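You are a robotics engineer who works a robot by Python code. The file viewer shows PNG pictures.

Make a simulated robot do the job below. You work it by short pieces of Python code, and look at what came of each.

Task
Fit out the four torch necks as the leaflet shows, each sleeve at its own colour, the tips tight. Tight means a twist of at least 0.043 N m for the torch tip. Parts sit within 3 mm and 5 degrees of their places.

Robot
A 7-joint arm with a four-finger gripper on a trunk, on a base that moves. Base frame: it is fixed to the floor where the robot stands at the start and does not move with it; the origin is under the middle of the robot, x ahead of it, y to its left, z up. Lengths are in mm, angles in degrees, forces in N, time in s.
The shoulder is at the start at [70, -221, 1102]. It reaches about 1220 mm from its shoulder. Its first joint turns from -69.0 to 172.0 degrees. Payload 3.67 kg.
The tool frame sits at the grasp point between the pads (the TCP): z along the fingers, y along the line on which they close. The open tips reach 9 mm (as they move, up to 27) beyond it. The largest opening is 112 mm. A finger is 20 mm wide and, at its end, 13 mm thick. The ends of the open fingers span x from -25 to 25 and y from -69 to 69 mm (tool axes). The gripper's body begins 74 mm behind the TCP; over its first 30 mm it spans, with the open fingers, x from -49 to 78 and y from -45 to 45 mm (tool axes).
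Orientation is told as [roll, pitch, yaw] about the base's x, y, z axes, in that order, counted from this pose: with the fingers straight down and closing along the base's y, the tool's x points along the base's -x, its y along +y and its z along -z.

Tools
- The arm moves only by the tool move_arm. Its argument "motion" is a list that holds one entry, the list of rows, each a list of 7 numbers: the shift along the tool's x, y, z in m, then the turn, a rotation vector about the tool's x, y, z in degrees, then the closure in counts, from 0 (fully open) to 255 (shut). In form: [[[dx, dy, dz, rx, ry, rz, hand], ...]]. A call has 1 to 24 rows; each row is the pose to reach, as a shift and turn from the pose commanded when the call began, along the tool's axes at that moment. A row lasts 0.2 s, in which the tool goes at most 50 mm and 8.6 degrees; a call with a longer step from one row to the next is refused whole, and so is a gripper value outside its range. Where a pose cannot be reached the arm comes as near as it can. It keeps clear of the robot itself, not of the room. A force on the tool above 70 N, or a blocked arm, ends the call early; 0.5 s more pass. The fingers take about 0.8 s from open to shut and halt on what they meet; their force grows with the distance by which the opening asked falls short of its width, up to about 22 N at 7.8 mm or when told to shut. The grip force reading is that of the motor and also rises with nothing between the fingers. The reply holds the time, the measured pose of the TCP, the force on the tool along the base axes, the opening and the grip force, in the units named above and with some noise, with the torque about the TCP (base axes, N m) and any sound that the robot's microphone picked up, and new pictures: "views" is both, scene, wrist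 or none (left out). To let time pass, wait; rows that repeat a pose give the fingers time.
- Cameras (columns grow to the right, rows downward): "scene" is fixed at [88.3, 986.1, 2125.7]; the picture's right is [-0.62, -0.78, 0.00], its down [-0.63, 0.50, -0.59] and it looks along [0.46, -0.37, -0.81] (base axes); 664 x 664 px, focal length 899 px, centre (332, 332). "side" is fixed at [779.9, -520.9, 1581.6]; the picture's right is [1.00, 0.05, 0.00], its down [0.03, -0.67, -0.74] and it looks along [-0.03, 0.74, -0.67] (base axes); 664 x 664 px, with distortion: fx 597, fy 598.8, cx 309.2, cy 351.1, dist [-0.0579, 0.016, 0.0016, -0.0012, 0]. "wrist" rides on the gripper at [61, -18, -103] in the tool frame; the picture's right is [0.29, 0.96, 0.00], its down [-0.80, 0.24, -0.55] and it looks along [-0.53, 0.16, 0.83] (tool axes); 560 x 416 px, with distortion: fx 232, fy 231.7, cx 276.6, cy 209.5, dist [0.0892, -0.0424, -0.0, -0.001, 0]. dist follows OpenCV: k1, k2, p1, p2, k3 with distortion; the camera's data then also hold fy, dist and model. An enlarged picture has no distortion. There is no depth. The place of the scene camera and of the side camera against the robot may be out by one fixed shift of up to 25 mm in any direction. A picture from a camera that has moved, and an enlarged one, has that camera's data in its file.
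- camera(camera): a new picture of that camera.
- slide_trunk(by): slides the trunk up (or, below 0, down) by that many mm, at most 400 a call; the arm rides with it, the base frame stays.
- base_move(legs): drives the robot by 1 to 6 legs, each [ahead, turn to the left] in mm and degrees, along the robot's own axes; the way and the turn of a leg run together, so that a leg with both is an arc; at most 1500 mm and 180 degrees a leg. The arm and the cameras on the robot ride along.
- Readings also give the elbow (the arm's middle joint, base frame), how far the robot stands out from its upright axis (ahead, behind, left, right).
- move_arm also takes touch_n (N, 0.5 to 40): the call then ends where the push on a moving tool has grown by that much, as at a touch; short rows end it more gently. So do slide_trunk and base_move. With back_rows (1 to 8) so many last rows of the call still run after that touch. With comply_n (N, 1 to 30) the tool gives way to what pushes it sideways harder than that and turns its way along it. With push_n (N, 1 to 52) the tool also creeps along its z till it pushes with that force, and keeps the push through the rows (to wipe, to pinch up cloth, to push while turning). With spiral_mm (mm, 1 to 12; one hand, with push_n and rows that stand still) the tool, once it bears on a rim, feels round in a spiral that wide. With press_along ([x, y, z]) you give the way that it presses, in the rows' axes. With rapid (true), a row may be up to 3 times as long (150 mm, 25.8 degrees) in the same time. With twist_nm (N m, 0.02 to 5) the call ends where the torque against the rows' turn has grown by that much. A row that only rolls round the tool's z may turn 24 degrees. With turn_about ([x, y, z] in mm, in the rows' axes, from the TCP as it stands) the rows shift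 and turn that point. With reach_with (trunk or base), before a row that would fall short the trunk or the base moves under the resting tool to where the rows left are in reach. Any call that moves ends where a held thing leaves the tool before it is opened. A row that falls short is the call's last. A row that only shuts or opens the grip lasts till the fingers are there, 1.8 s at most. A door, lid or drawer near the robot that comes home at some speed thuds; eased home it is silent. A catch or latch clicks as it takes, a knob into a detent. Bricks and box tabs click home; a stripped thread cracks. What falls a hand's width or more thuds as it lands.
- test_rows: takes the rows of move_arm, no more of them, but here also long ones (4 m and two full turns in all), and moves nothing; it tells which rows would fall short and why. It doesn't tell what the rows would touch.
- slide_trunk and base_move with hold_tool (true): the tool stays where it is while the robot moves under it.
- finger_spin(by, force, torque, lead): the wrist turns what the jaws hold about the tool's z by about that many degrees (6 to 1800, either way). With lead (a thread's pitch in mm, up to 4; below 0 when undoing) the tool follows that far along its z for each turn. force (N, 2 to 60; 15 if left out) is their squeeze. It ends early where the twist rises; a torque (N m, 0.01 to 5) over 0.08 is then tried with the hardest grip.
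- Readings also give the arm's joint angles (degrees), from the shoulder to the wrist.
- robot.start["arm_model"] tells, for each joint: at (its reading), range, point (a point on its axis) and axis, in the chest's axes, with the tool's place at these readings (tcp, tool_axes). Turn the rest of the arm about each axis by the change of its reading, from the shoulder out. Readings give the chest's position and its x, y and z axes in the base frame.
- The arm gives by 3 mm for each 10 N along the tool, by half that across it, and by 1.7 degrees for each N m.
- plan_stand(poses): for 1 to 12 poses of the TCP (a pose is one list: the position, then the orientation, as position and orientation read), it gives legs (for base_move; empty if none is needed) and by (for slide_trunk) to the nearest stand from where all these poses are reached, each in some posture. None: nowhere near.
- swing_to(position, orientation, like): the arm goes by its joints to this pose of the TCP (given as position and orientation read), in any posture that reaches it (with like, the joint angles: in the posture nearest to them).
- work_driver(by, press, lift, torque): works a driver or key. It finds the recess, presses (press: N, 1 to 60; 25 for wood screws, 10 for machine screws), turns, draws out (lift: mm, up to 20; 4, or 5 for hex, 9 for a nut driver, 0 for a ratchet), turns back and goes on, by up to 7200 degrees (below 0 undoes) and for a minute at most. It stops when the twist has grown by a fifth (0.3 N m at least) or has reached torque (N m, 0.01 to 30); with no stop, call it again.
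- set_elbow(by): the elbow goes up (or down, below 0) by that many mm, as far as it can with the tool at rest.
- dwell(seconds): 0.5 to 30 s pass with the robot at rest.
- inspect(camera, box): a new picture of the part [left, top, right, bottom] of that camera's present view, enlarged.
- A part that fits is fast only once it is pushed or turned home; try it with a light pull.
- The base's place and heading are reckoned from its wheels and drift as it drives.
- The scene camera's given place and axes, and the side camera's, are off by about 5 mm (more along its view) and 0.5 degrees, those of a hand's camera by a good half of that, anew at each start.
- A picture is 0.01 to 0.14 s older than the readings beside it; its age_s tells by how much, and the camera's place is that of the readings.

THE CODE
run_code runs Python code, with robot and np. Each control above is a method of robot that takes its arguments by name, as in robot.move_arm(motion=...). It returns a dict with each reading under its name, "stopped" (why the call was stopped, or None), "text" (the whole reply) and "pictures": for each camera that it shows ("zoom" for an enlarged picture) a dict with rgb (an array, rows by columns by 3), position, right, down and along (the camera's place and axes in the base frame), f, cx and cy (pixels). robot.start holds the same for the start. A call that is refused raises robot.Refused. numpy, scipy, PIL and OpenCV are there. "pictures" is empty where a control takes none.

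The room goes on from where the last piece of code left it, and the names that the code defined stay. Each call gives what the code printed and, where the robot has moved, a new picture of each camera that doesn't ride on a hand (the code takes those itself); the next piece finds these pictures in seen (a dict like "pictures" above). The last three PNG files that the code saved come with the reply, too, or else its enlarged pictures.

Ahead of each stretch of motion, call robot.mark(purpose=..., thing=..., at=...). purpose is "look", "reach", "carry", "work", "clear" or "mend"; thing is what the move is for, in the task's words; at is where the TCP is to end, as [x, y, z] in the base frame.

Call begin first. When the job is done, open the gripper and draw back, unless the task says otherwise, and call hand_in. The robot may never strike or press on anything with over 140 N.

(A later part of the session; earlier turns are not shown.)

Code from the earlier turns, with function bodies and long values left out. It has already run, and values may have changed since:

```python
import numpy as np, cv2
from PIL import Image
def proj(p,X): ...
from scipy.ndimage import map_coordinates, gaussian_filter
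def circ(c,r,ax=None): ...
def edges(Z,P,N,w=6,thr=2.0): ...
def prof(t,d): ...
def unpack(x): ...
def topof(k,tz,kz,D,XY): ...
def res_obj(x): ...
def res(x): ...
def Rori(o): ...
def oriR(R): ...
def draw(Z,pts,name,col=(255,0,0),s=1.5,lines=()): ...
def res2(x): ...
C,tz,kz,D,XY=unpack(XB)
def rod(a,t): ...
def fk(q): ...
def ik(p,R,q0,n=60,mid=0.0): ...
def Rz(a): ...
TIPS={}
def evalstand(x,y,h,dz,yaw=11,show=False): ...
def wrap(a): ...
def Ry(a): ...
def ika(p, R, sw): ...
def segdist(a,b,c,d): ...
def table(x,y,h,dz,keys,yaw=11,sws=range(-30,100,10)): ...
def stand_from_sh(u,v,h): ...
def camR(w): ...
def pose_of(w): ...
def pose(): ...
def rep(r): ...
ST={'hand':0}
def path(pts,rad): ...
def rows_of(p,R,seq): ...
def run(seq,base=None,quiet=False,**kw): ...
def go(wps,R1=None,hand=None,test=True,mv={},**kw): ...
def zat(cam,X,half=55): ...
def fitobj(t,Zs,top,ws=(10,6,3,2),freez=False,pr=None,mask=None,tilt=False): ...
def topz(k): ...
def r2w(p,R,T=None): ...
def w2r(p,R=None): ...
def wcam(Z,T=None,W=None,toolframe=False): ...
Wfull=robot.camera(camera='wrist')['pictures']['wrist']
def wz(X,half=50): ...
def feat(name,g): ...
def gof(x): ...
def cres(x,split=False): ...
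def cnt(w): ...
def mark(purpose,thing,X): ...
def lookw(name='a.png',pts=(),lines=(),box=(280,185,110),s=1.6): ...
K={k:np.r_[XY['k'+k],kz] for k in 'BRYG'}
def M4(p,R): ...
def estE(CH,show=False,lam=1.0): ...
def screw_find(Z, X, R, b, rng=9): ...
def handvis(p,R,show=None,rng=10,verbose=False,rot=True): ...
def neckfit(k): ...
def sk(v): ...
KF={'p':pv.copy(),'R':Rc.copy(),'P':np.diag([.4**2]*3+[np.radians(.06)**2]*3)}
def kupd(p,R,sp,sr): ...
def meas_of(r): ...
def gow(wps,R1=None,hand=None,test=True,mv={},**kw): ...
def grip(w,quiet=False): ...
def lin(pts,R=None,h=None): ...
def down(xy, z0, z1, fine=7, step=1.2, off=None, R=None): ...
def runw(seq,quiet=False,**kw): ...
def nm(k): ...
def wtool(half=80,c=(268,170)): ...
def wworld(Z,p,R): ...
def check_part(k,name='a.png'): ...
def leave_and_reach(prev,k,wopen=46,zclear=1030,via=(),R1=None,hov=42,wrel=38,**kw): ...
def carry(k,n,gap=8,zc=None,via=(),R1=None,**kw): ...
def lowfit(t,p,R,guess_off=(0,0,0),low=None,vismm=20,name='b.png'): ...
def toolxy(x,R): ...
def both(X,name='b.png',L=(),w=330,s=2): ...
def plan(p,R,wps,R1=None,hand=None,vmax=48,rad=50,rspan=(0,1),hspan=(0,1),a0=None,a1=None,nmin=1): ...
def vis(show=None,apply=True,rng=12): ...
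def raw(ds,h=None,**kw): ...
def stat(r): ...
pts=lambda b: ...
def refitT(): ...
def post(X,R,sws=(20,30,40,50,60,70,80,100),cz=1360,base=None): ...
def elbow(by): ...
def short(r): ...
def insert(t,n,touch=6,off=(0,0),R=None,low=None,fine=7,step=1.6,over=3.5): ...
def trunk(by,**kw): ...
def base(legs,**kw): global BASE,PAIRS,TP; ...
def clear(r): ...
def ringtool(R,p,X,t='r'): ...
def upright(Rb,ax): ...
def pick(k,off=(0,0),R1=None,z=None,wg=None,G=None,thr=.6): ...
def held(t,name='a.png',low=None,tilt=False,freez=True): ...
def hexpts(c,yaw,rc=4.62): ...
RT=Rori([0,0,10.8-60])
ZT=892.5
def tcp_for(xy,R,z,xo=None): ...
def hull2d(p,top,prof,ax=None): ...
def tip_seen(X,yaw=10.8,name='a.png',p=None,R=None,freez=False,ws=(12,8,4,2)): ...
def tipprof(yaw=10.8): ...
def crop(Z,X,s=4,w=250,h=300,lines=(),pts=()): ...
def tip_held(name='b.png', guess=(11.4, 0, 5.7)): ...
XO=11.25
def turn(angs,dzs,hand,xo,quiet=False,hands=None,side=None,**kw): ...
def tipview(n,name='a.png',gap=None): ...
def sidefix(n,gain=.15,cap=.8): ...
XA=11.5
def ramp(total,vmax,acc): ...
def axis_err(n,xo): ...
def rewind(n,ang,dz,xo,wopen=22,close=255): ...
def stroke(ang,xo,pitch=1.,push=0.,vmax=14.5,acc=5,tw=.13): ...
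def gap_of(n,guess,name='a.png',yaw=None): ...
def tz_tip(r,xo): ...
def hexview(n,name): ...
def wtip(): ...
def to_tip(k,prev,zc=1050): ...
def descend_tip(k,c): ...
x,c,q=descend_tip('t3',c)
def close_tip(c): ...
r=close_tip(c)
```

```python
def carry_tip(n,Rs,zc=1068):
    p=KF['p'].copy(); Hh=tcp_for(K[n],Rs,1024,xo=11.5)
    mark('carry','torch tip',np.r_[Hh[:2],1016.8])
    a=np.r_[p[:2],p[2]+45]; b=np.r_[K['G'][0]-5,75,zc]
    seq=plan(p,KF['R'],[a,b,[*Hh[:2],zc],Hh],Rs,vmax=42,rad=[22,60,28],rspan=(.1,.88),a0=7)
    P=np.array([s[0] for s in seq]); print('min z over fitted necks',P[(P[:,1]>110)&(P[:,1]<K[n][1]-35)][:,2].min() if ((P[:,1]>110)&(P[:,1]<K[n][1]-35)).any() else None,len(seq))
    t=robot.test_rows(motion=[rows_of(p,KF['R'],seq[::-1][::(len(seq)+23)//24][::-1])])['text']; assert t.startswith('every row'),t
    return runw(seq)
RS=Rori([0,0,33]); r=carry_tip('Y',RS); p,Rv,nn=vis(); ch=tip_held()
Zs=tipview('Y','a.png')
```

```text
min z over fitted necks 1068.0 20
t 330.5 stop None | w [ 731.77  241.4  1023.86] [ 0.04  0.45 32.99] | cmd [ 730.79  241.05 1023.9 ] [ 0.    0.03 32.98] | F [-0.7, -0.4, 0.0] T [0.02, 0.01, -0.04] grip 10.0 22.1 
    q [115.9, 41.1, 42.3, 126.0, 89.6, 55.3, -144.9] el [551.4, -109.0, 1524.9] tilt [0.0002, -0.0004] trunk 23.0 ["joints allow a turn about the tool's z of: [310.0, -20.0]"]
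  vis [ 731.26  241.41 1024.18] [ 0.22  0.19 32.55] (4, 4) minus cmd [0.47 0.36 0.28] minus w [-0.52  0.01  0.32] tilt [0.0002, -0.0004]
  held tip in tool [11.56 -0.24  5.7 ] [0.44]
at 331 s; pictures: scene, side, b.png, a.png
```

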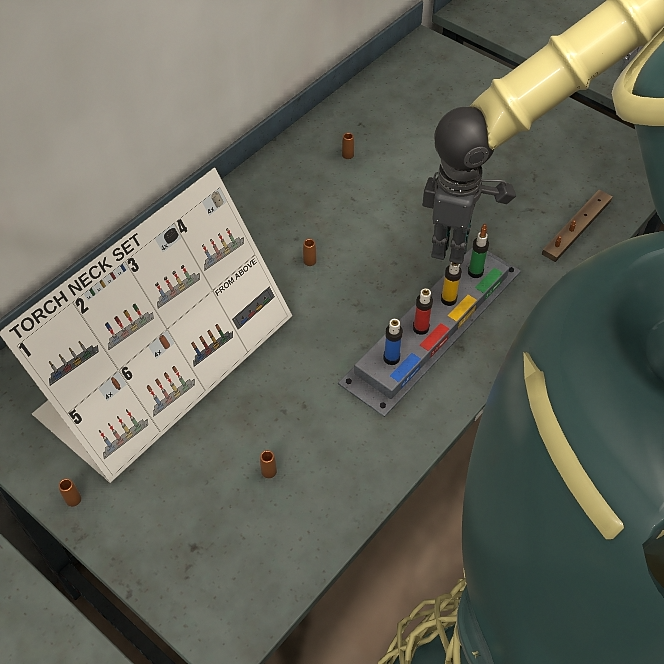

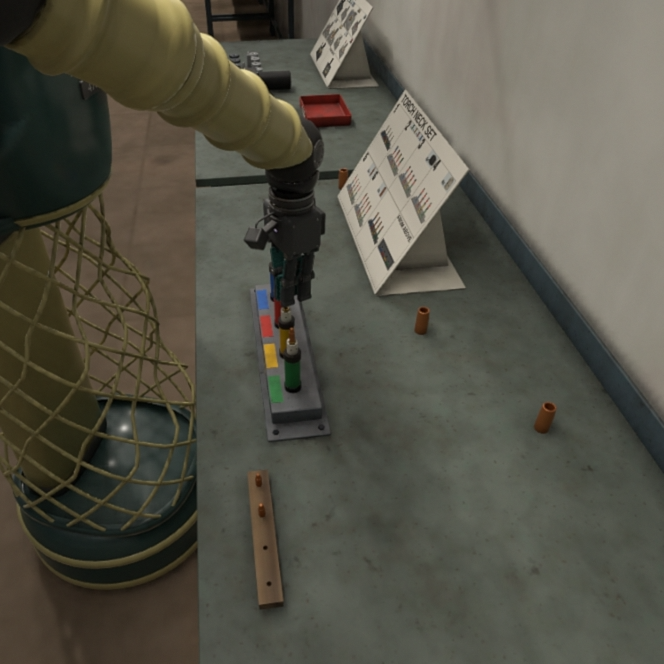

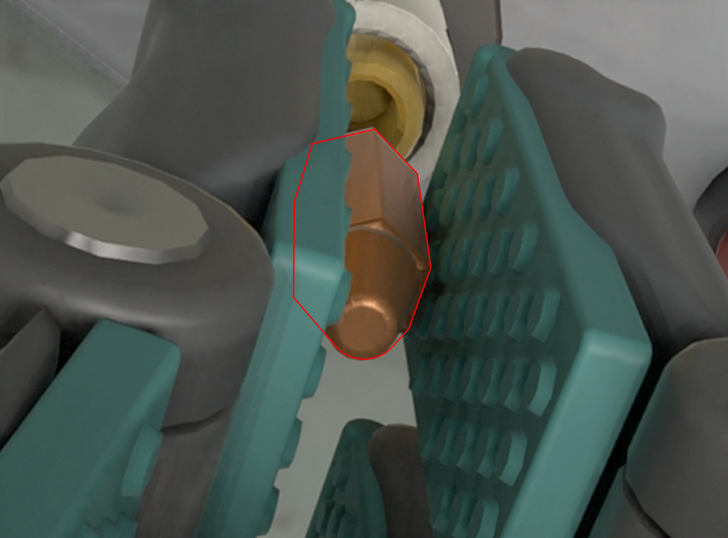

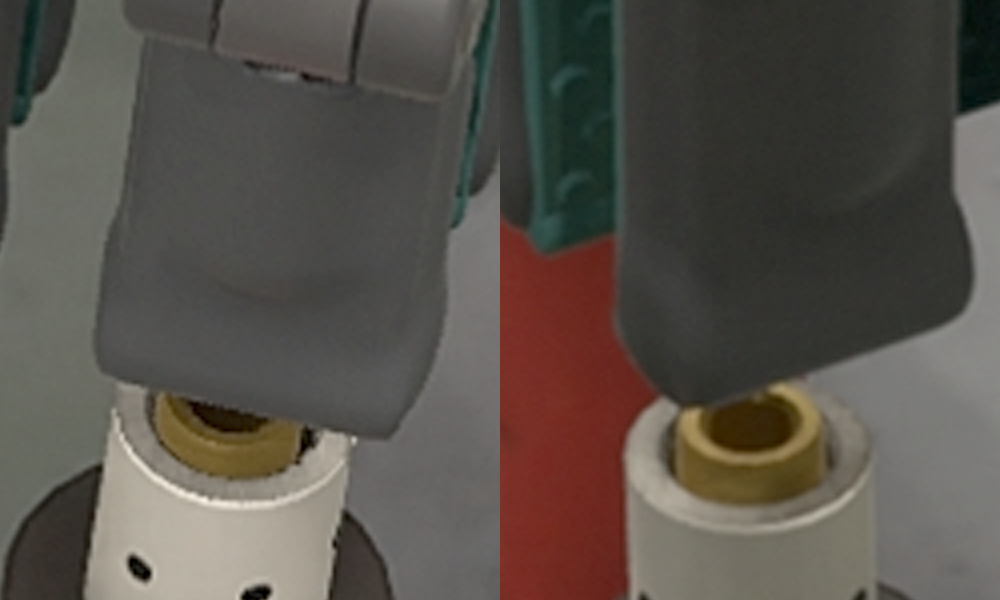

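```python
def stem_seen(n,name='a.png'):
    p,R=KF['p'],KF['R']; c0=R.T@(K[n]-p)
    Q=wtool(26,proj(wcam(Wfull,toolframe=True),c0)); g=gaussian_filter(Q['rgb'].astype(float),(1,1,0))
    yel=(g[...,0]+g[...,1])/2-g[...,2]; grn=g[...,1]/np.maximum(g[...,0],1)
    brass=((yel>25)&(grn>.72)&(grn<1.02)).astype(float); brass=gaussian_filter(brass,1.2)
    th=np.radians(np.arange(0,360,4)); cs=np.c_[np.cos(th),np.sin(th),0*th]
    Image.fromarray((brass*255).astype(np.uint8)).save('m.png')
    draw(Q,[],name,s=1.6,lines=[proj(Q,c0+4.8*cs),proj(Q,c0+3.0*cs),proj(Q,c0+[0,0,2.2]+7.9*cs)]); print('stem in tool by belief',c0)
    return Q,c0
Q,c0=stem_seen('Y'); print(D['d'])
```

```text
stem in tool by belief [12.56  0.14 41.52]
[ 8.08 20.49]
at 331 s; pictures: m.png, a.png
```

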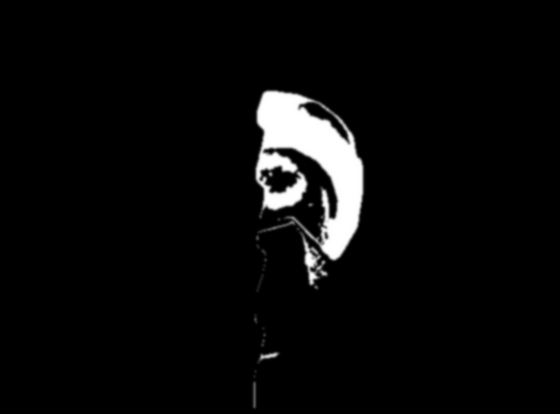

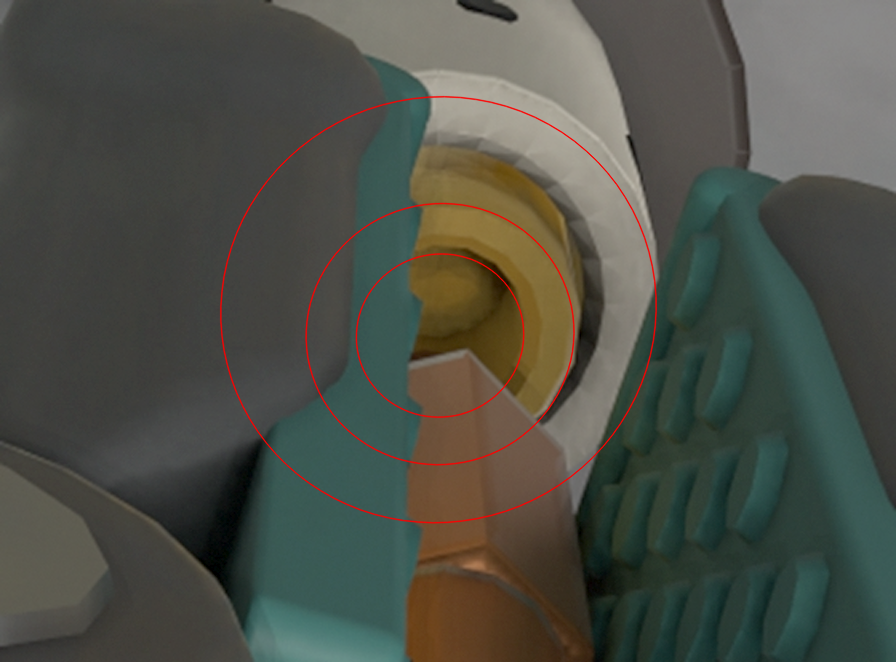

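```python
def set_tip(n,dx=.1,dy=.1):
    R=KF['R']; Rs=Rori([0,0,oriR(R)[2]]); G=tcp_for(K[n],Rs,1020.6,xo=11.5-dx)+Rs[:,1]*dy; z0=KF['p'][2]
    zz=[z0-1.2,z0-2.4,1020.6]+list(np.arange(1019.9,1014,-.7))
    r=runw(lin([[*G[:2],z] for z in zz],Rs,255),touch_n=3); return G
G=set_tip('Y'); p,Rv,nn=vis(apply=False); ch=tip_held(); Zs=tipview('Y','a.png')
```

```text
t 332.7 stop stopped in row 9: the force on the tool changed by as much a | w [ 729.02  240.7  1018.22] [ 0.03  0.36 33.04] | cmd [ 730.01  240.87 1018.22] [ 0.    0.   32.97] | F [-0.4, 0.9, -0.1] T [0.02, 0.01, 0.01] grip 10.0 21.6 
    q [115.4, 41.0, 42.0, 126.0, 88.8, 54.9, -144.4] el [554.4, -111.8, 1521.6] tilt [0.0001, -0.0005] trunk 23.0 ["joints allow a turn about the tool's z of: [310.0, -20.0]"]
  vis [ 729.68  240.84 1017.52] [ 0.17  0.16 32.5 ] (4, 4) minus cmd [-0.33 -0.03 -0.7 ] minus w [ 0.67  0.13 -0.7 ] tilt [0.0001, -0.0005]
  held tip in tool [11.62 -0.3   5.7 ] [0.48]
at 333 s; pictures: scene, side, b.png, a.png
```

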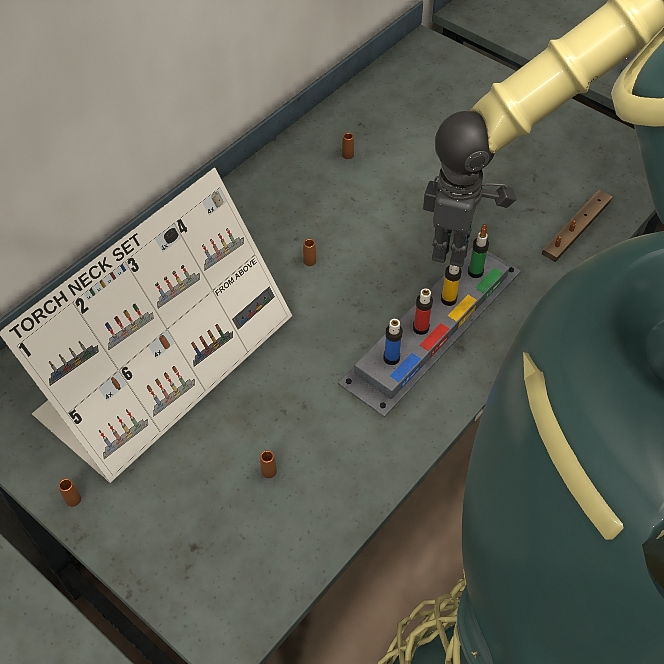

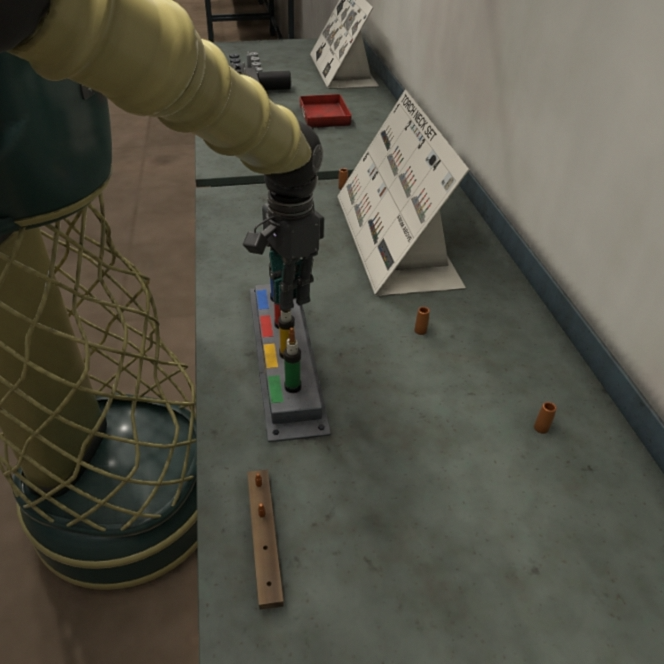

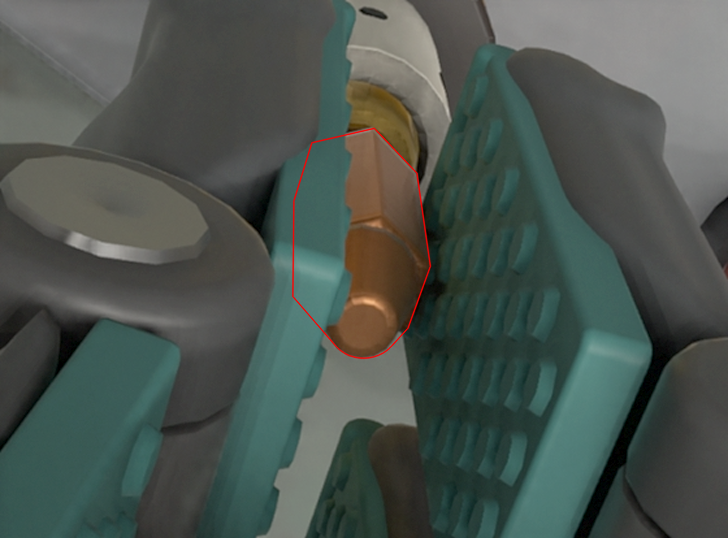

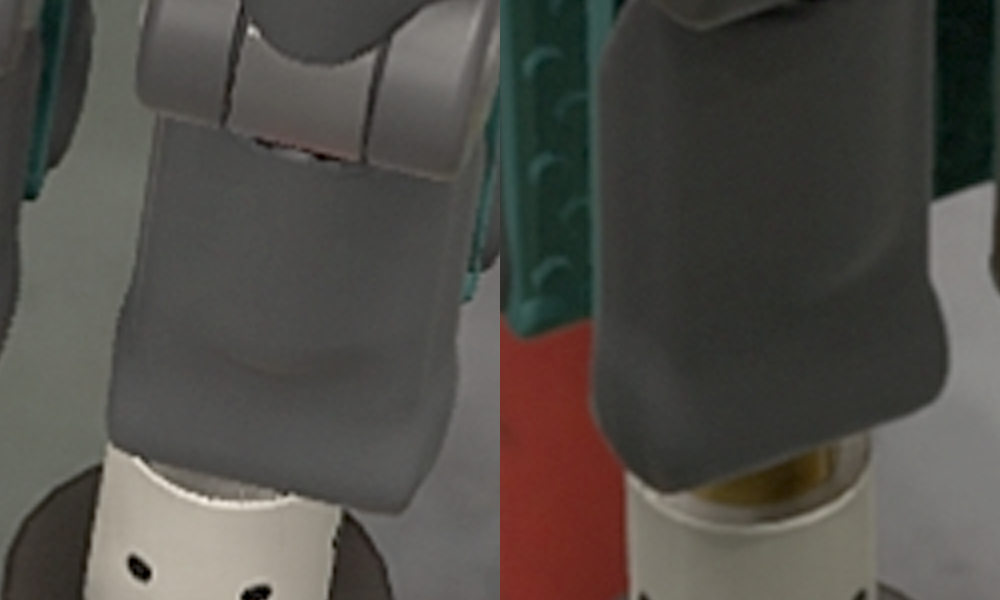

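```python
KF['p'][2]=1017.6; KF['p'][:2]=(KF['p'][:2]+p[:2])/2
def first_stroke(n,total,push=1.7):
    mark('work','torch tip',np.r_[KF['p'][:2],1012.2])
    a1=np.cumsum([1,4]+[8.2]*22); d1=np.minimum(np.arange(1,25)/3,1)*push+a1/360*.6
    r=turn(a1,d1,255,XA,twist_nm=.13)
    if r['stopped']: return r
    a2=ramp(total-a1[-1],8.2,4.1); print(len(a2))
    return turn(a2,a2/360,255,XA,side=sidefix(len(a2)),twist_nm=.13)
r=first_stroke('Y',303); g=gap_of('Y',3.8); ch=tip_held()
```

```text
t 337.9 stop None | w [ 711.26  229.73 1016.44] [   0.07    0.   -152.63] | cmd [ 710.    229.27 1015.59] [   0.      0.   -152.43] | F [3.8, 2.9, 2.7] T [0.12, -0.13, 0.05] grip 10.0 21.8 
    q [114.5, 44.9, 43.3, 128.6, 85.9, 57.1, 41.8] el [531.9, -137.0, 1501.3] tilt [0.0002, -0.0003] trunk 23.0 ["joints allow a turn about the tool's z of: [130.0, -210.0]"]
16
t 341.5 stop None | w [ 720.29  246.07 1016.26] [ 0.07  0.34 89.85] | cmd [ 720.78  246.53 1015.26] [ 0.    0.   89.97] | F [1.8, -4.0, 4.8] T [-0.08, -0.01, -0.01] grip 10.0 21.7 
    q [111.0, 44.3, 47.9, 127.4, 85.7, 60.0, 160.2] el [546.5, -128.6, 1486.7] tilt [0.0001, -0.0007] trunk 23.0 ["joints allow a turn about the tool's z of: [10.0, -330.0]"]
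  gap 3.4 score 24.0
  held tip in tool [11.67 -0.31  5.7 ] [0.37]
at 341 s; pictures: scene, side, a.png, b.png
```

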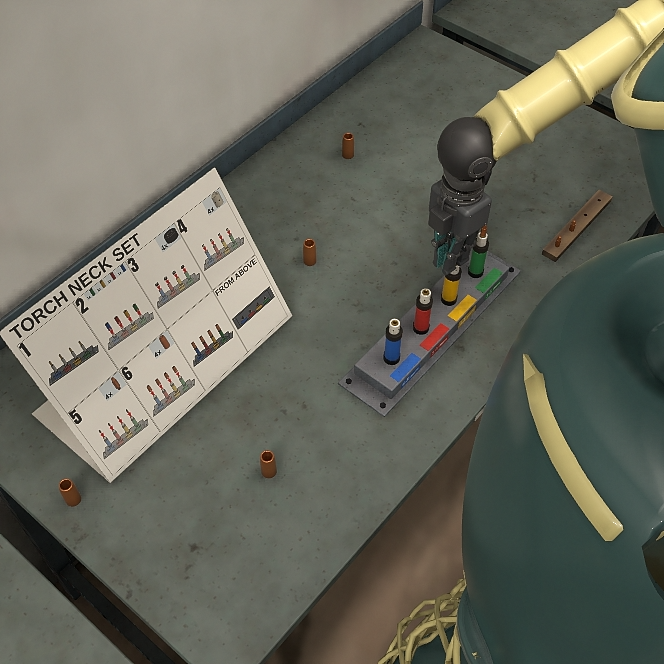

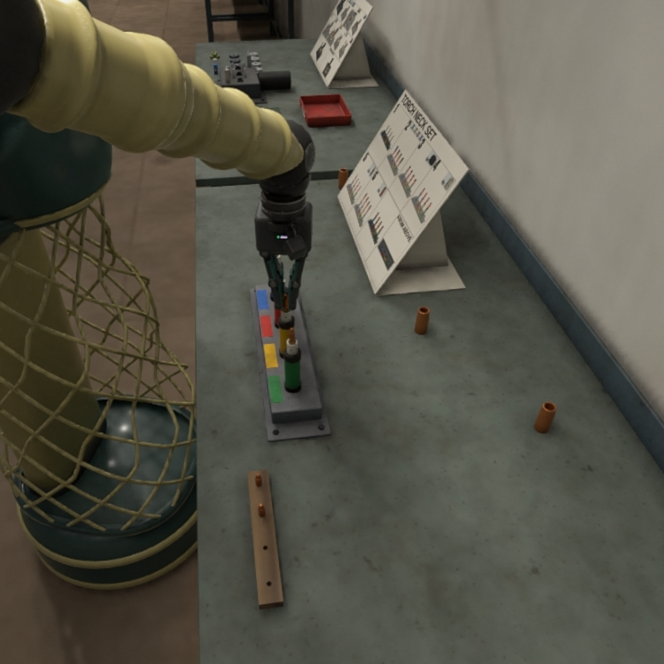

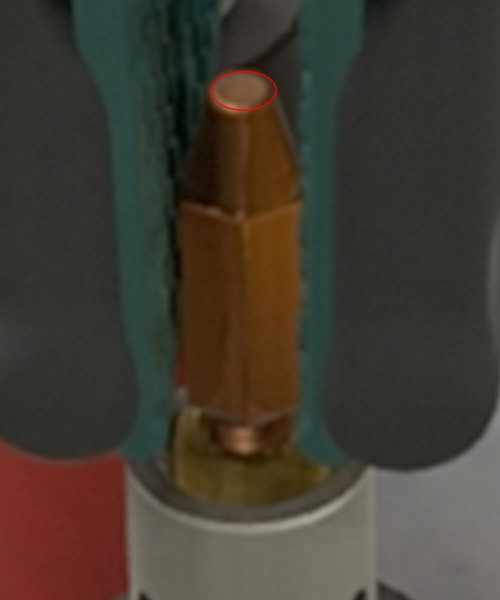

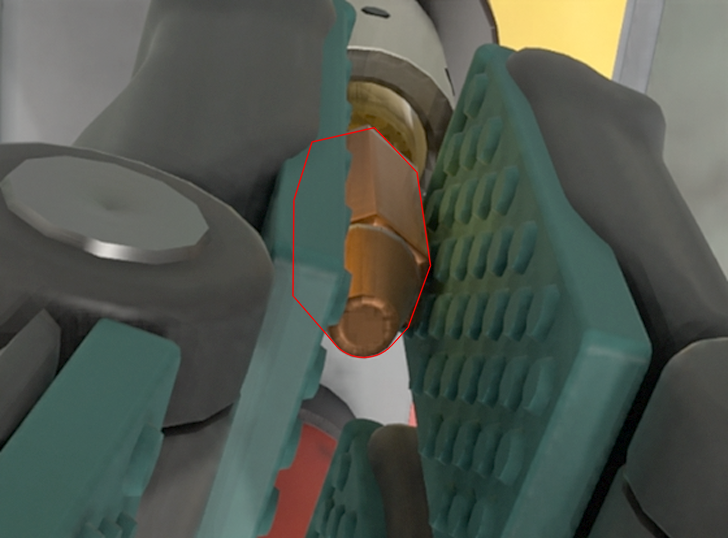

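```python
def rewind(n,ang,dz,xo,wopen=22,close=255):
    a=ramp(-ang,25,9); m=len(a); s=axis_err(n,xo)
    a=np.r_[a[:-1],a[-1]+2.5,a[-1]]; m+=1
    angs=np.r_[0,a,a[-1]]; f=np.r_[0,np.minimum(np.arange(1,m+1)/4,1),1]
    hands=[cnt(wopen)]*(m-2)+[cnt(wopen-2),cnt(wopen-5),cnt(wopen-7),close]
    return turn(angs,f*dz,close,xo,hands=hands,side=f[:,None]*s,rapid=True)
r=rewind('Y',300,-.3,XA); w0=wtip()
r=stroke(300,XA); g=gap_of('Y',2.6); print(tz_tip(r,XA))
Image.fromarray(np.hstack([w0,wtip()])).save('b.png')
```

```text
t 346.3 stop None | w [ 730.36  241.17 1014.68] [-0.07  0.07 29.92] | cmd [ 730.46  240.33 1015.56] [ 0.    0.   29.97] | F [-0.3, -0.7, 0.7] T [0.01, 0.03, 0.03] grip 10.0 21.0 
    q [115.4, 41.1, 42.0, 126.0, 88.4, 54.7, -141.2] el [556.1, -110.2, 1515.8] tilt [0.0001, -0.0006] trunk 26.0 ["joints allow a turn about the tool's z of: [310.0, -30.0]"]
t 351.3 stop None | w [ 720.43  246.6  1014.26] [ 0.17  0.06 90.05] | cmd [ 720.51  246.08 1014.73] [ 0.    0.   89.97] | F [1.8, 0.2, 0.4] T [0.01, -0.03, 0.0] grip 10.0 21.8 
    q [111.2, 44.1, 47.4, 127.3, 86.0, 59.4, 159.9] el [543.8, -129.7, 1486.6] tilt [0.0003, -0.0001] trunk 26.0 ["joints allow a turn about the tool's z of: [10.0, -330.0]"]
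  gap 2.5 score 25.1
-0.020698680839703335
at 351 s; pictures: scene, side, a.png, b.png
```

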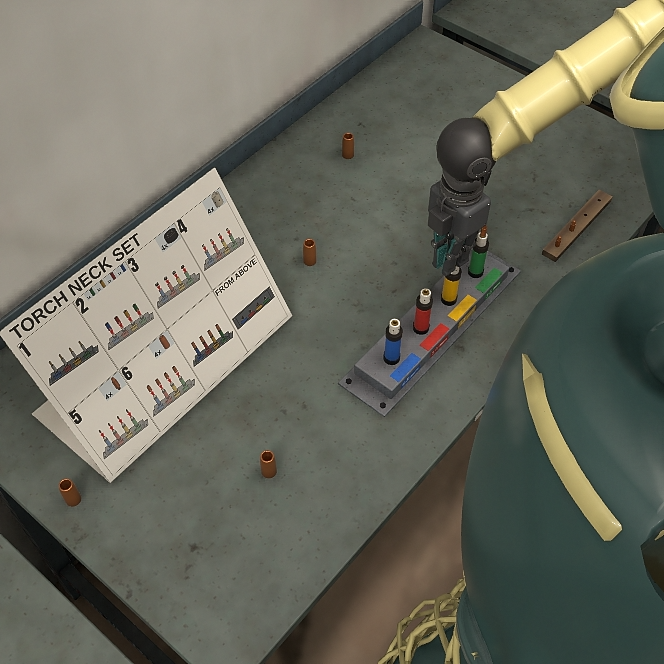

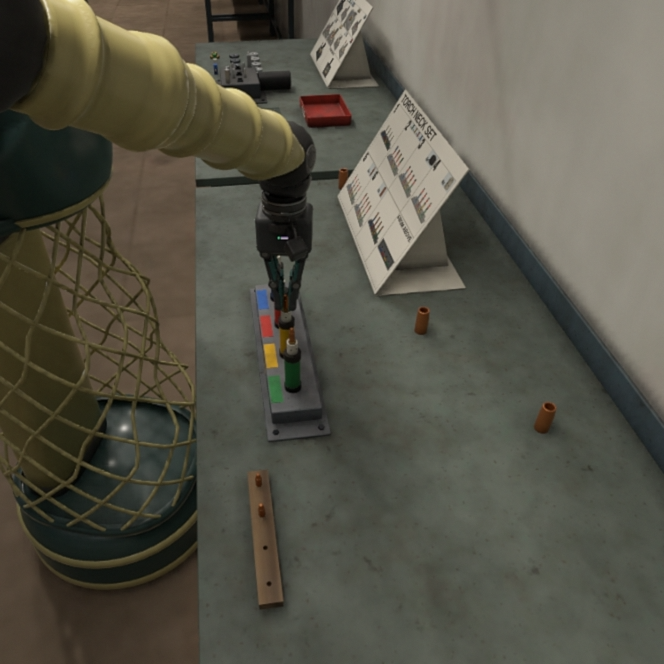

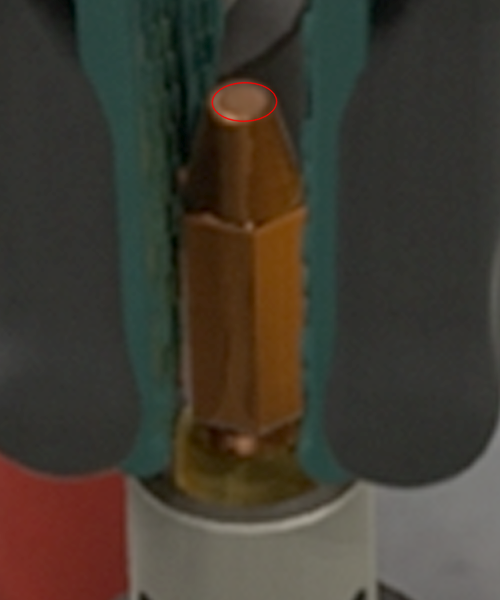

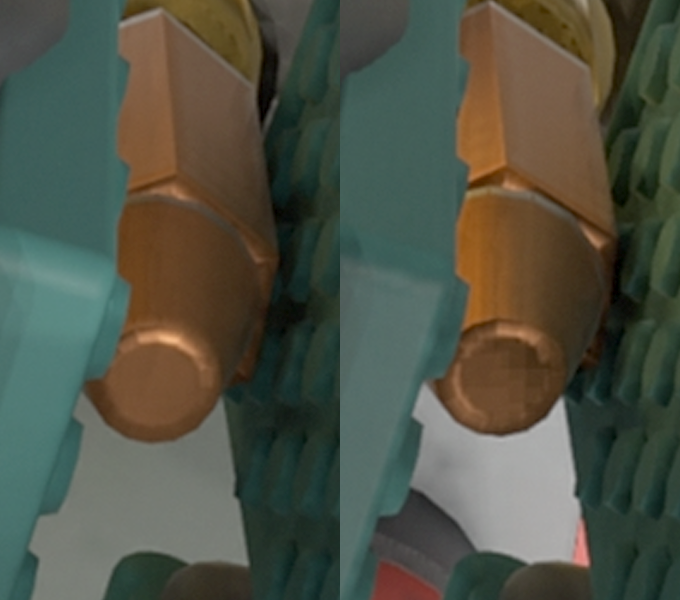

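```python
for gg in (1.7,.85):
    r=rewind('Y',300,0,XA); w0=wtip()
    r=stroke(300,XA); g=gap_of('Y',gg); print(tz_tip(r,XA))
    if r['stopped']: break
Image.fromarray(np.hstack([w0,wtip()])).save('b.png')
```

```text
t 355.7 stop None | w [ 729.92  240.34 1016.15] [-0.04  0.2  29.96] | cmd [ 730.46  240.33 1014.73] [ 0.    0.   29.97] | F [0.1, 0.5, 0.3] T [0.02, 0.01, 0.01] grip 10.0 22.1 
    q [115.7, 40.9, 41.6, 126.0, 88.7, 54.5, -141.4] el [554.8, -110.3, 1518.4] tilt [0.0, -0.0003] trunk 26.0 ["joints allow a turn about the tool's z of: [310.0, -30.0]"]
t 360.6 stop None | w [ 720.31  245.56 1015.03] [ 0.09  0.04 89.7 ] | cmd [ 720.51  246.08 1013.9 ] [ 0.    0.   89.97] | F [1.3, -0.2, 1.6] T [-0.04, -0.03, 0.02] grip 9.2 21.6 
    q [111.0, 44.4, 47.8, 127.3, 85.8, 59.7, 160.2] el [542.7, -130.4, 1481.1] tilt [0.0001, -0.0005] trunk 26.0 ["joints allow a turn about the tool's z of: [10.0, -330.0]"]
  gap 1.7 score 24.3
0.005048686673292979
t 364.8 stop None | w [ 729.44  240.37 1013.1 ] [ 0.15  0.37 29.74] | cmd [ 730.46  240.33 1013.9 ] [ 0.    0.   29.97] | F [-0.8, 0.8, 0.5] T [0.01, 0.01, -0.03] grip 9.2 21.6 
    q [115.7, 40.7, 41.4, 125.8, 89.0, 54.3, -141.3] el [556.1, -110.1, 1519.9] tilt [0.0001, -0.0005] trunk 26.0 ["joints allow a turn about the tool's z of: [310.0, -30.0]"]
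t 369.8 stop None | w [ 719.66  246.42 1013.12] [ 0.49  0.01 89.99] | cmd [ 720.51  246.08 1013.06] [ 0.    0.   89.97] | F [2.0, 0.9, -0.5] T [0.05, -0.09, 0.0] grip 9.8 21.9 
    q [110.7, 44.3, 47.7, 127.1, 85.8, 59.6, 159.8] el [545.3, -129.6, 1481.9] tilt [0.0004, -0.0004] trunk 26.0 ["joints allow a turn about the tool's z of: [10.0, -330.0]"]
  gap 0.95 score 23.9
-0.022994075257663973
at 370 s; pictures: scene, side, a.png, b.png
```

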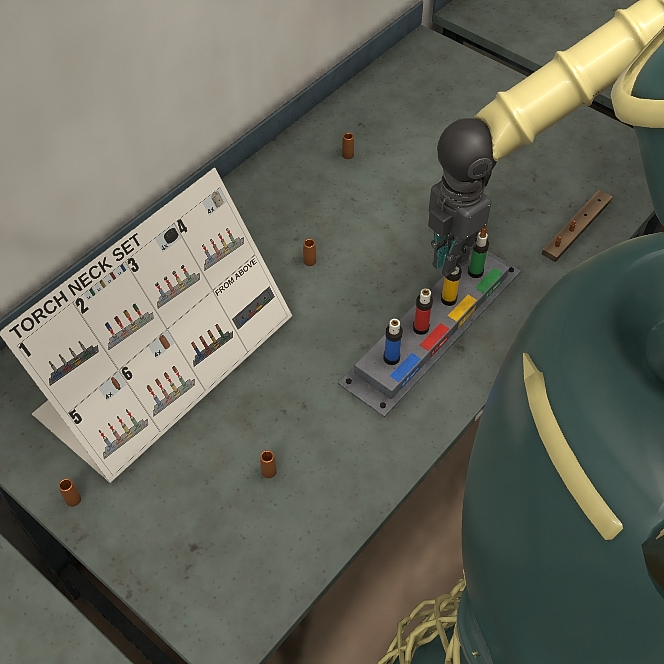

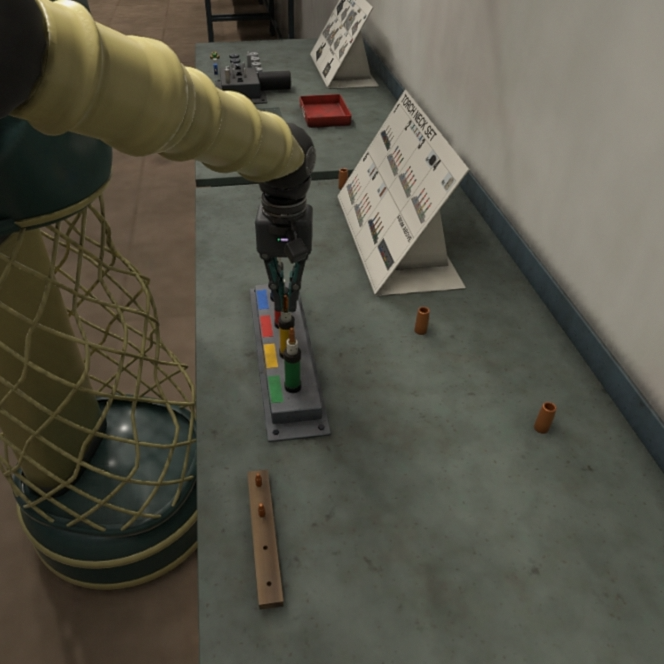

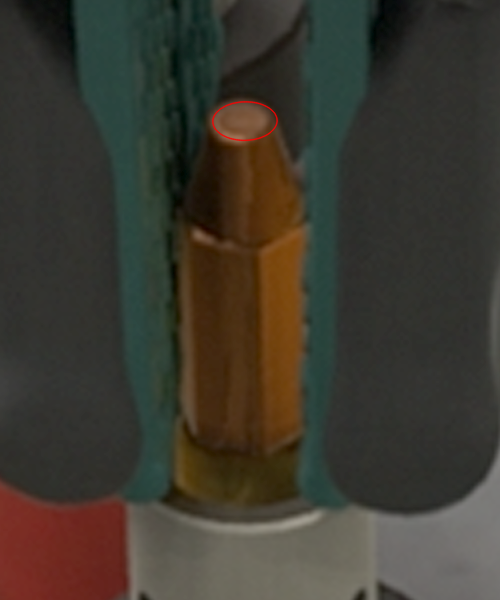

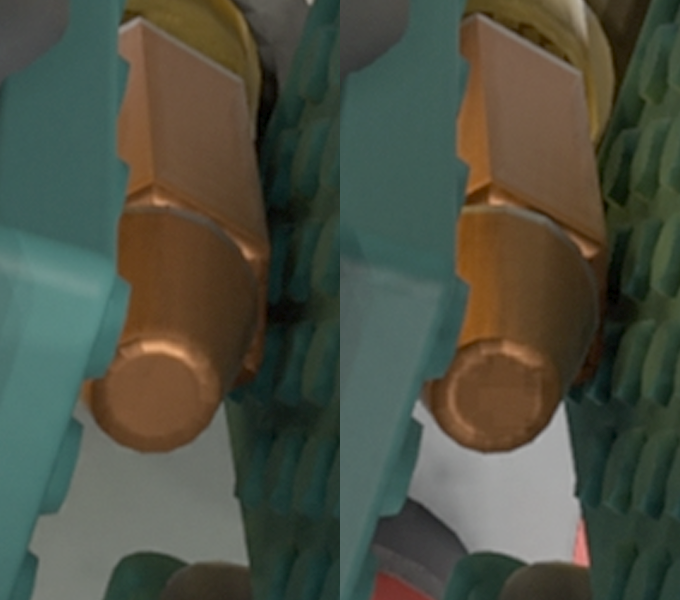

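```python
r=rewind('Y',300,0,XA); w0=wtip()
r=stroke(300,XA); g=gap_of('Y',.1); print(tz_tip(r,XA))
Image.fromarray(np.hstack([w0,wtip()])).save('b.png')
```

```text
t 374.0 stop None | w [ 729.74  240.29 1013.32] [ 0.03  0.   29.84] | cmd [ 730.46  240.33 1013.06] [ 0.    0.   29.97] | F [-0.9, 2.0, 1.6] T [0.01, 0.02, 0.02] grip 9.8 21.6 
    q [115.7, 41.0, 41.5, 126.1, 88.4, 54.1, -141.2] el [555.6, -108.1, 1517.2] tilt [0.0001, -0.0004] trunk 26.0 ["joints allow a turn about the tool's z of: [310.0, -30.0]"]
t 380.2 stop None | w [ 720.25  245.59 1012.79] [ 0.22 -0.05 89.68] | cmd [ 720.51  246.08 1012.23] [ 0.    0.   89.97] | F [1.5, 1.3, 1.9] T [-0.01, -0.01, 0.07] grip 9.8 21.9 
    q [110.3, 44.5, 48.0, 127.1, 85.3, 59.7, 160.2] el [546.1, -131.3, 1482.9] tilt [0.0002, -0.0005] trunk 26.0 ["joints allow a turn about the tool's z of: [10.0, -330.0]"]
  gap 0.1 score 24.4
0.05275855534753661
at 380 s; pictures: scene, side, a.png, b.png
```

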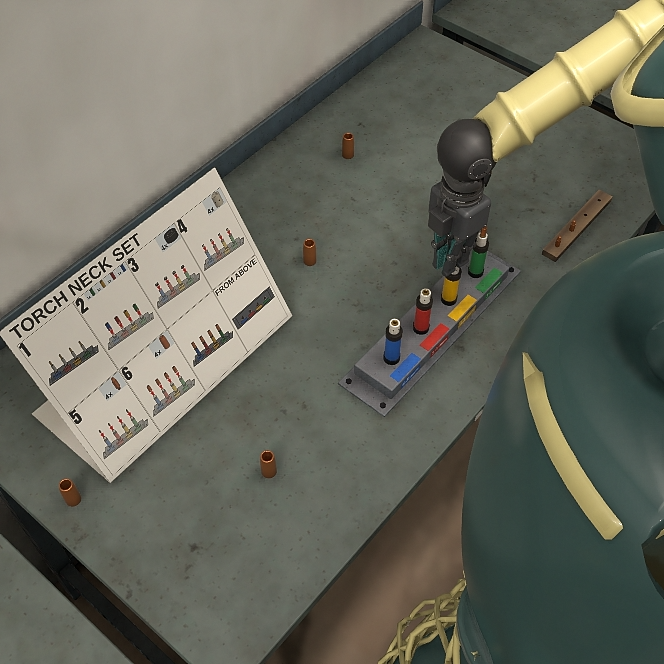

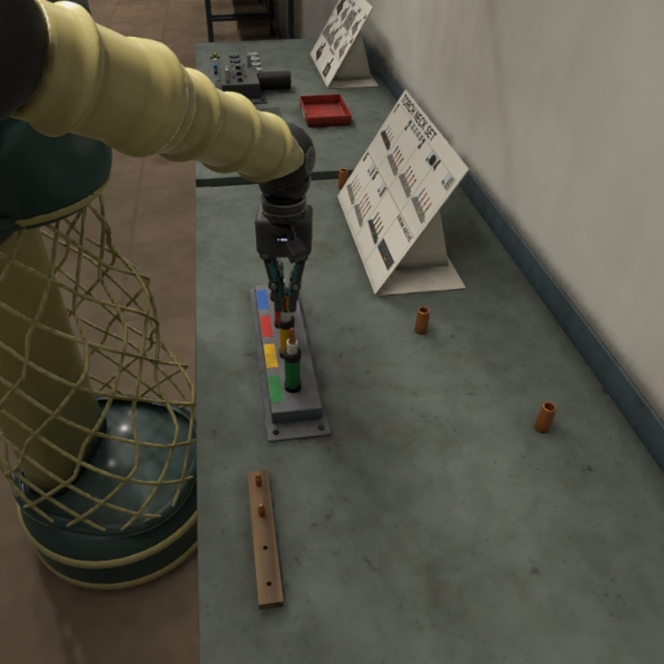

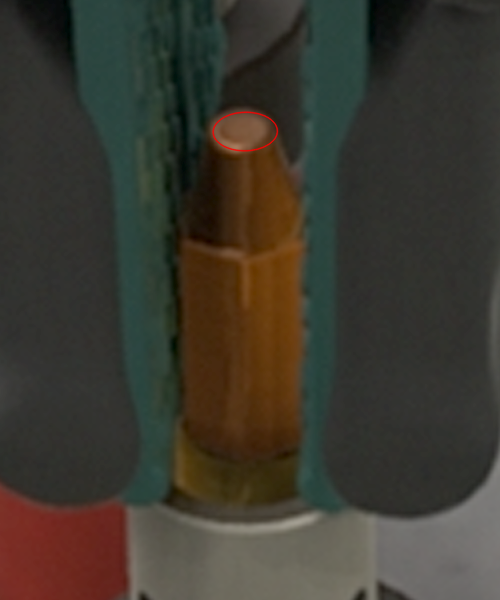

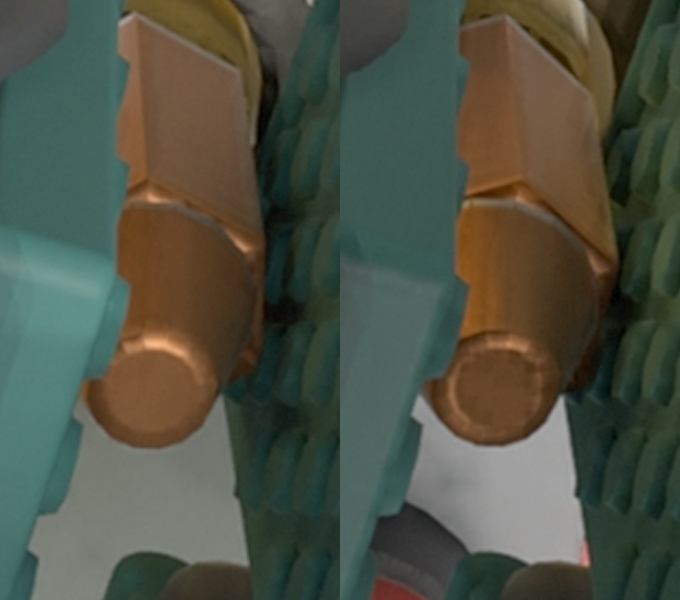

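```python
h0=hexview('Y',None)
r=rewind('Y',60,0,XA); w0=wtip(); t0=tz_tip(r,XA)
a=np.cumsum([2,4,5,5,5,5,4]); r=turn(a,a*0,255,XA,twist_nm=.07); print('before',t0,'after',tz_tip(r,XA),ST['turned'])
Image.fromarray(np.hstack([w0,wtip()])).save('b.png')
```

```text
t 382.3 stop None | w [ 711.02  240.46 1013.03] [  0.05  -0.11 150.1 ] | cmd [ 710.54  240.34 1012.23] [  0.     0.   149.97] | F [-0.5, 2.1, 1.9] T [0.03, -0.01, 0.03] grip 9.8 21.9 
    q [112.6, 44.4, 45.1, 128.4, 85.2, 57.9, 100.4] el [540.0, -129.7, 1492.4] tilt [0.0, -0.0003] trunk 26.0 ["joints allow a turn about the tool's z of: [70.0, -270.0]"]
t 385.0 stop None | w [ 714.55  244.89 1013.07] [  0.39  -0.1  120.08] | cmd [ 714.76  244.54 1012.23] [  0.     0.   119.97] | F [-0.1, 0.7, 3.9] T [0.03, -0.02, -0.01] grip 9.8 21.8 
    q [111.9, 44.2, 46.5, 127.9, 85.9, 59.0, 130.0] el [541.8, -130.3, 1486.0] tilt [0.0, -0.0004] trunk 26.0 ["joints allow a turn about the tool's z of: [40.0, -300.0]"]
before 0.011970245991240257 after -0.013024753121615532 30
at 385 s; pictures: scene, side, b.png
```

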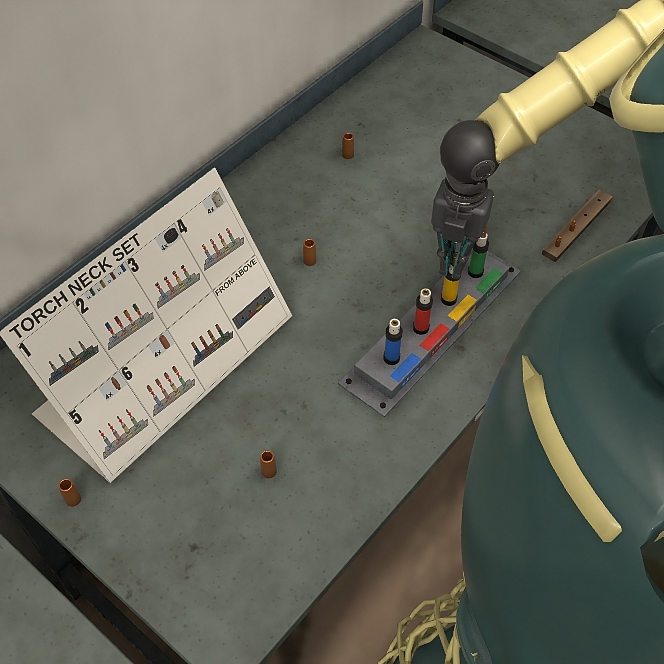

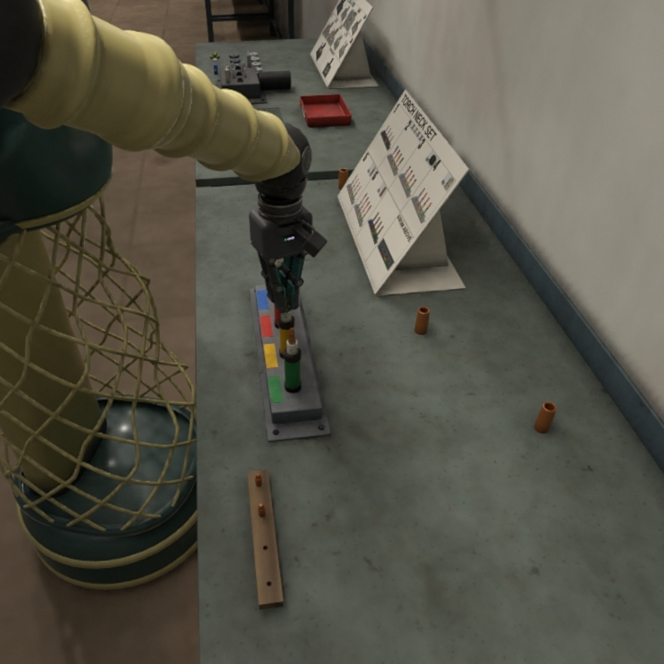

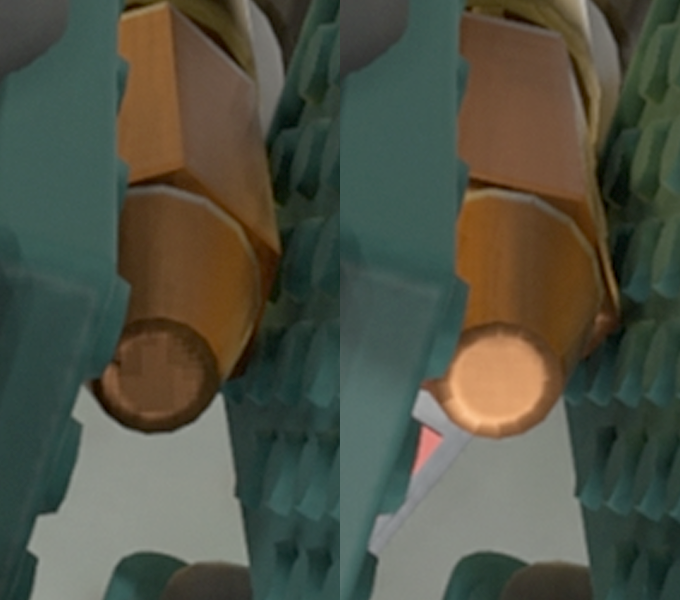

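```python
p0=KF['p'].copy(); w0=wtip()
mark('work','torch tip',p0+[0,0,6])
dz=-np.array([1.5,3,4.5,6,6,6]); r=turn(dz*0,dz,255,XA); print(r.get('mean force'))
Image.fromarray(np.hstack([w0,wtip()])).save('b.png')
```

```text
t 386.3 stop None | w [ 714.44  244.27 1013.38] [  0.21  -0.52 120.23] | cmd [ 714.76  244.54 1018.23] [  0.     0.   119.97] | F [1.9, 5.5, -11.6] T [0.21, 0.02, 0.02] grip 9.8 22.3 
    q [112.0, 44.5, 46.5, 128.0, 86.2, 58.8, 129.5] el [542.3, -133.4, 1486.1] tilt [0.0008, -0.0003] trunk 26.0 ['mean force: [2.21, 6.1, -11.26]', "joints allow a turn about the tool's z of: [40.0, -300.0]"]
[2.21, 6.1, -11.26]
at 386 s; pictures: scene, side, b.png
```

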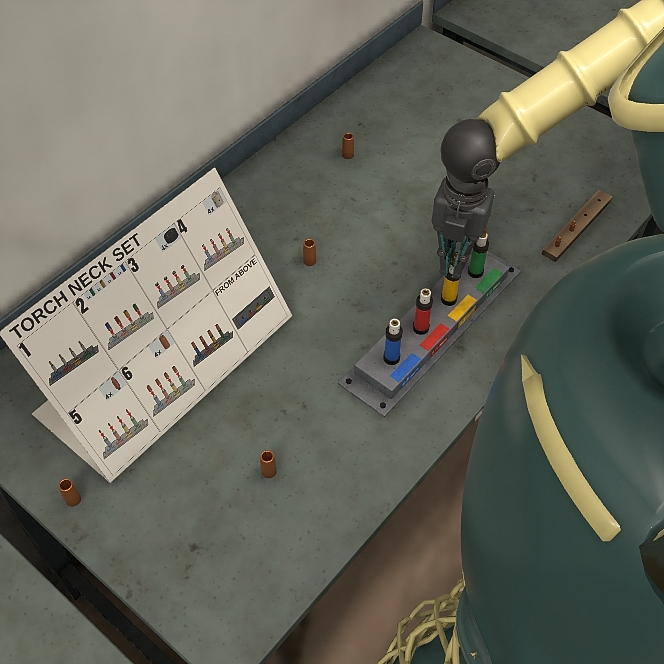

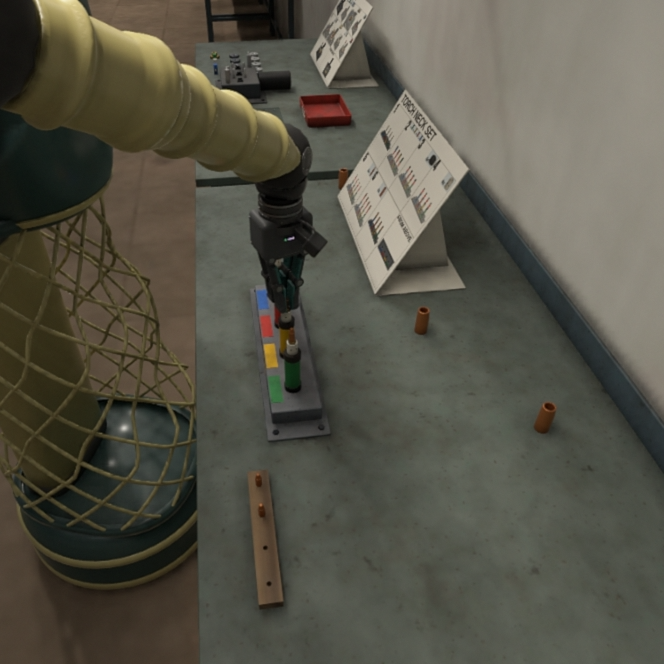

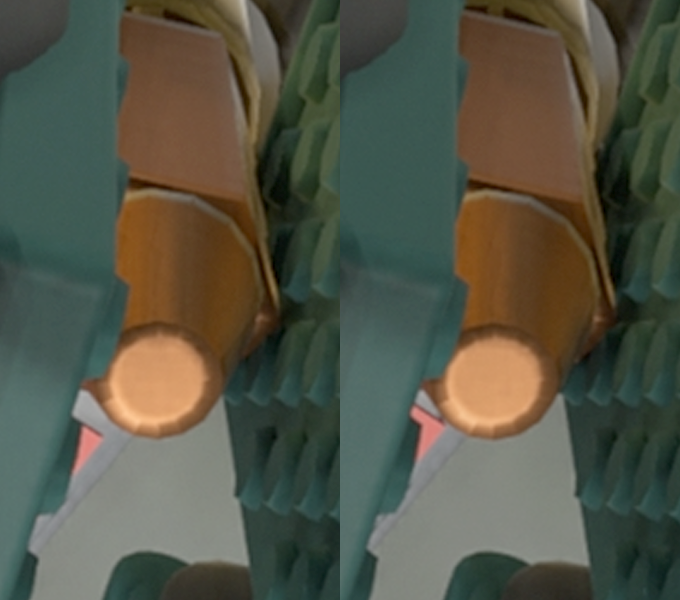

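```python
Zs=[zat(c,K['Y']+[0,0,5]) for c in('scene','side')]
p,R=ST['w']
def padlines(Z,zt=27,w=4.9):
    out=[]
    for s in(-1,1):
        out.append(proj(Z,np.array([p+R@[x,s*w,z] for x,z in[(1.5,10),(1.5,zt),(21.5,zt),(21.5,10)]])))
    return out
ims=[]
for Z in Zs:
    Z2=dict(Z); Z2['rgb']=(255*(Z['rgb']/255.)**.6).astype(np.uint8)
    ims.append(crop(Z2,K['Y']+[0,0,5],lines=padlines(Z)+[proj(Z,circ(K['Y'],4.8))]))
Image.fromarray(np.hstack(ims)).save('a.png')
Q=wtool(40,proj(wcam(Wfull,toolframe=True),[11.4,0,26])); draw(Q,[],'b.png',s=1.6)
```

```text
at 386 s; pictures: a.png, b.png
```

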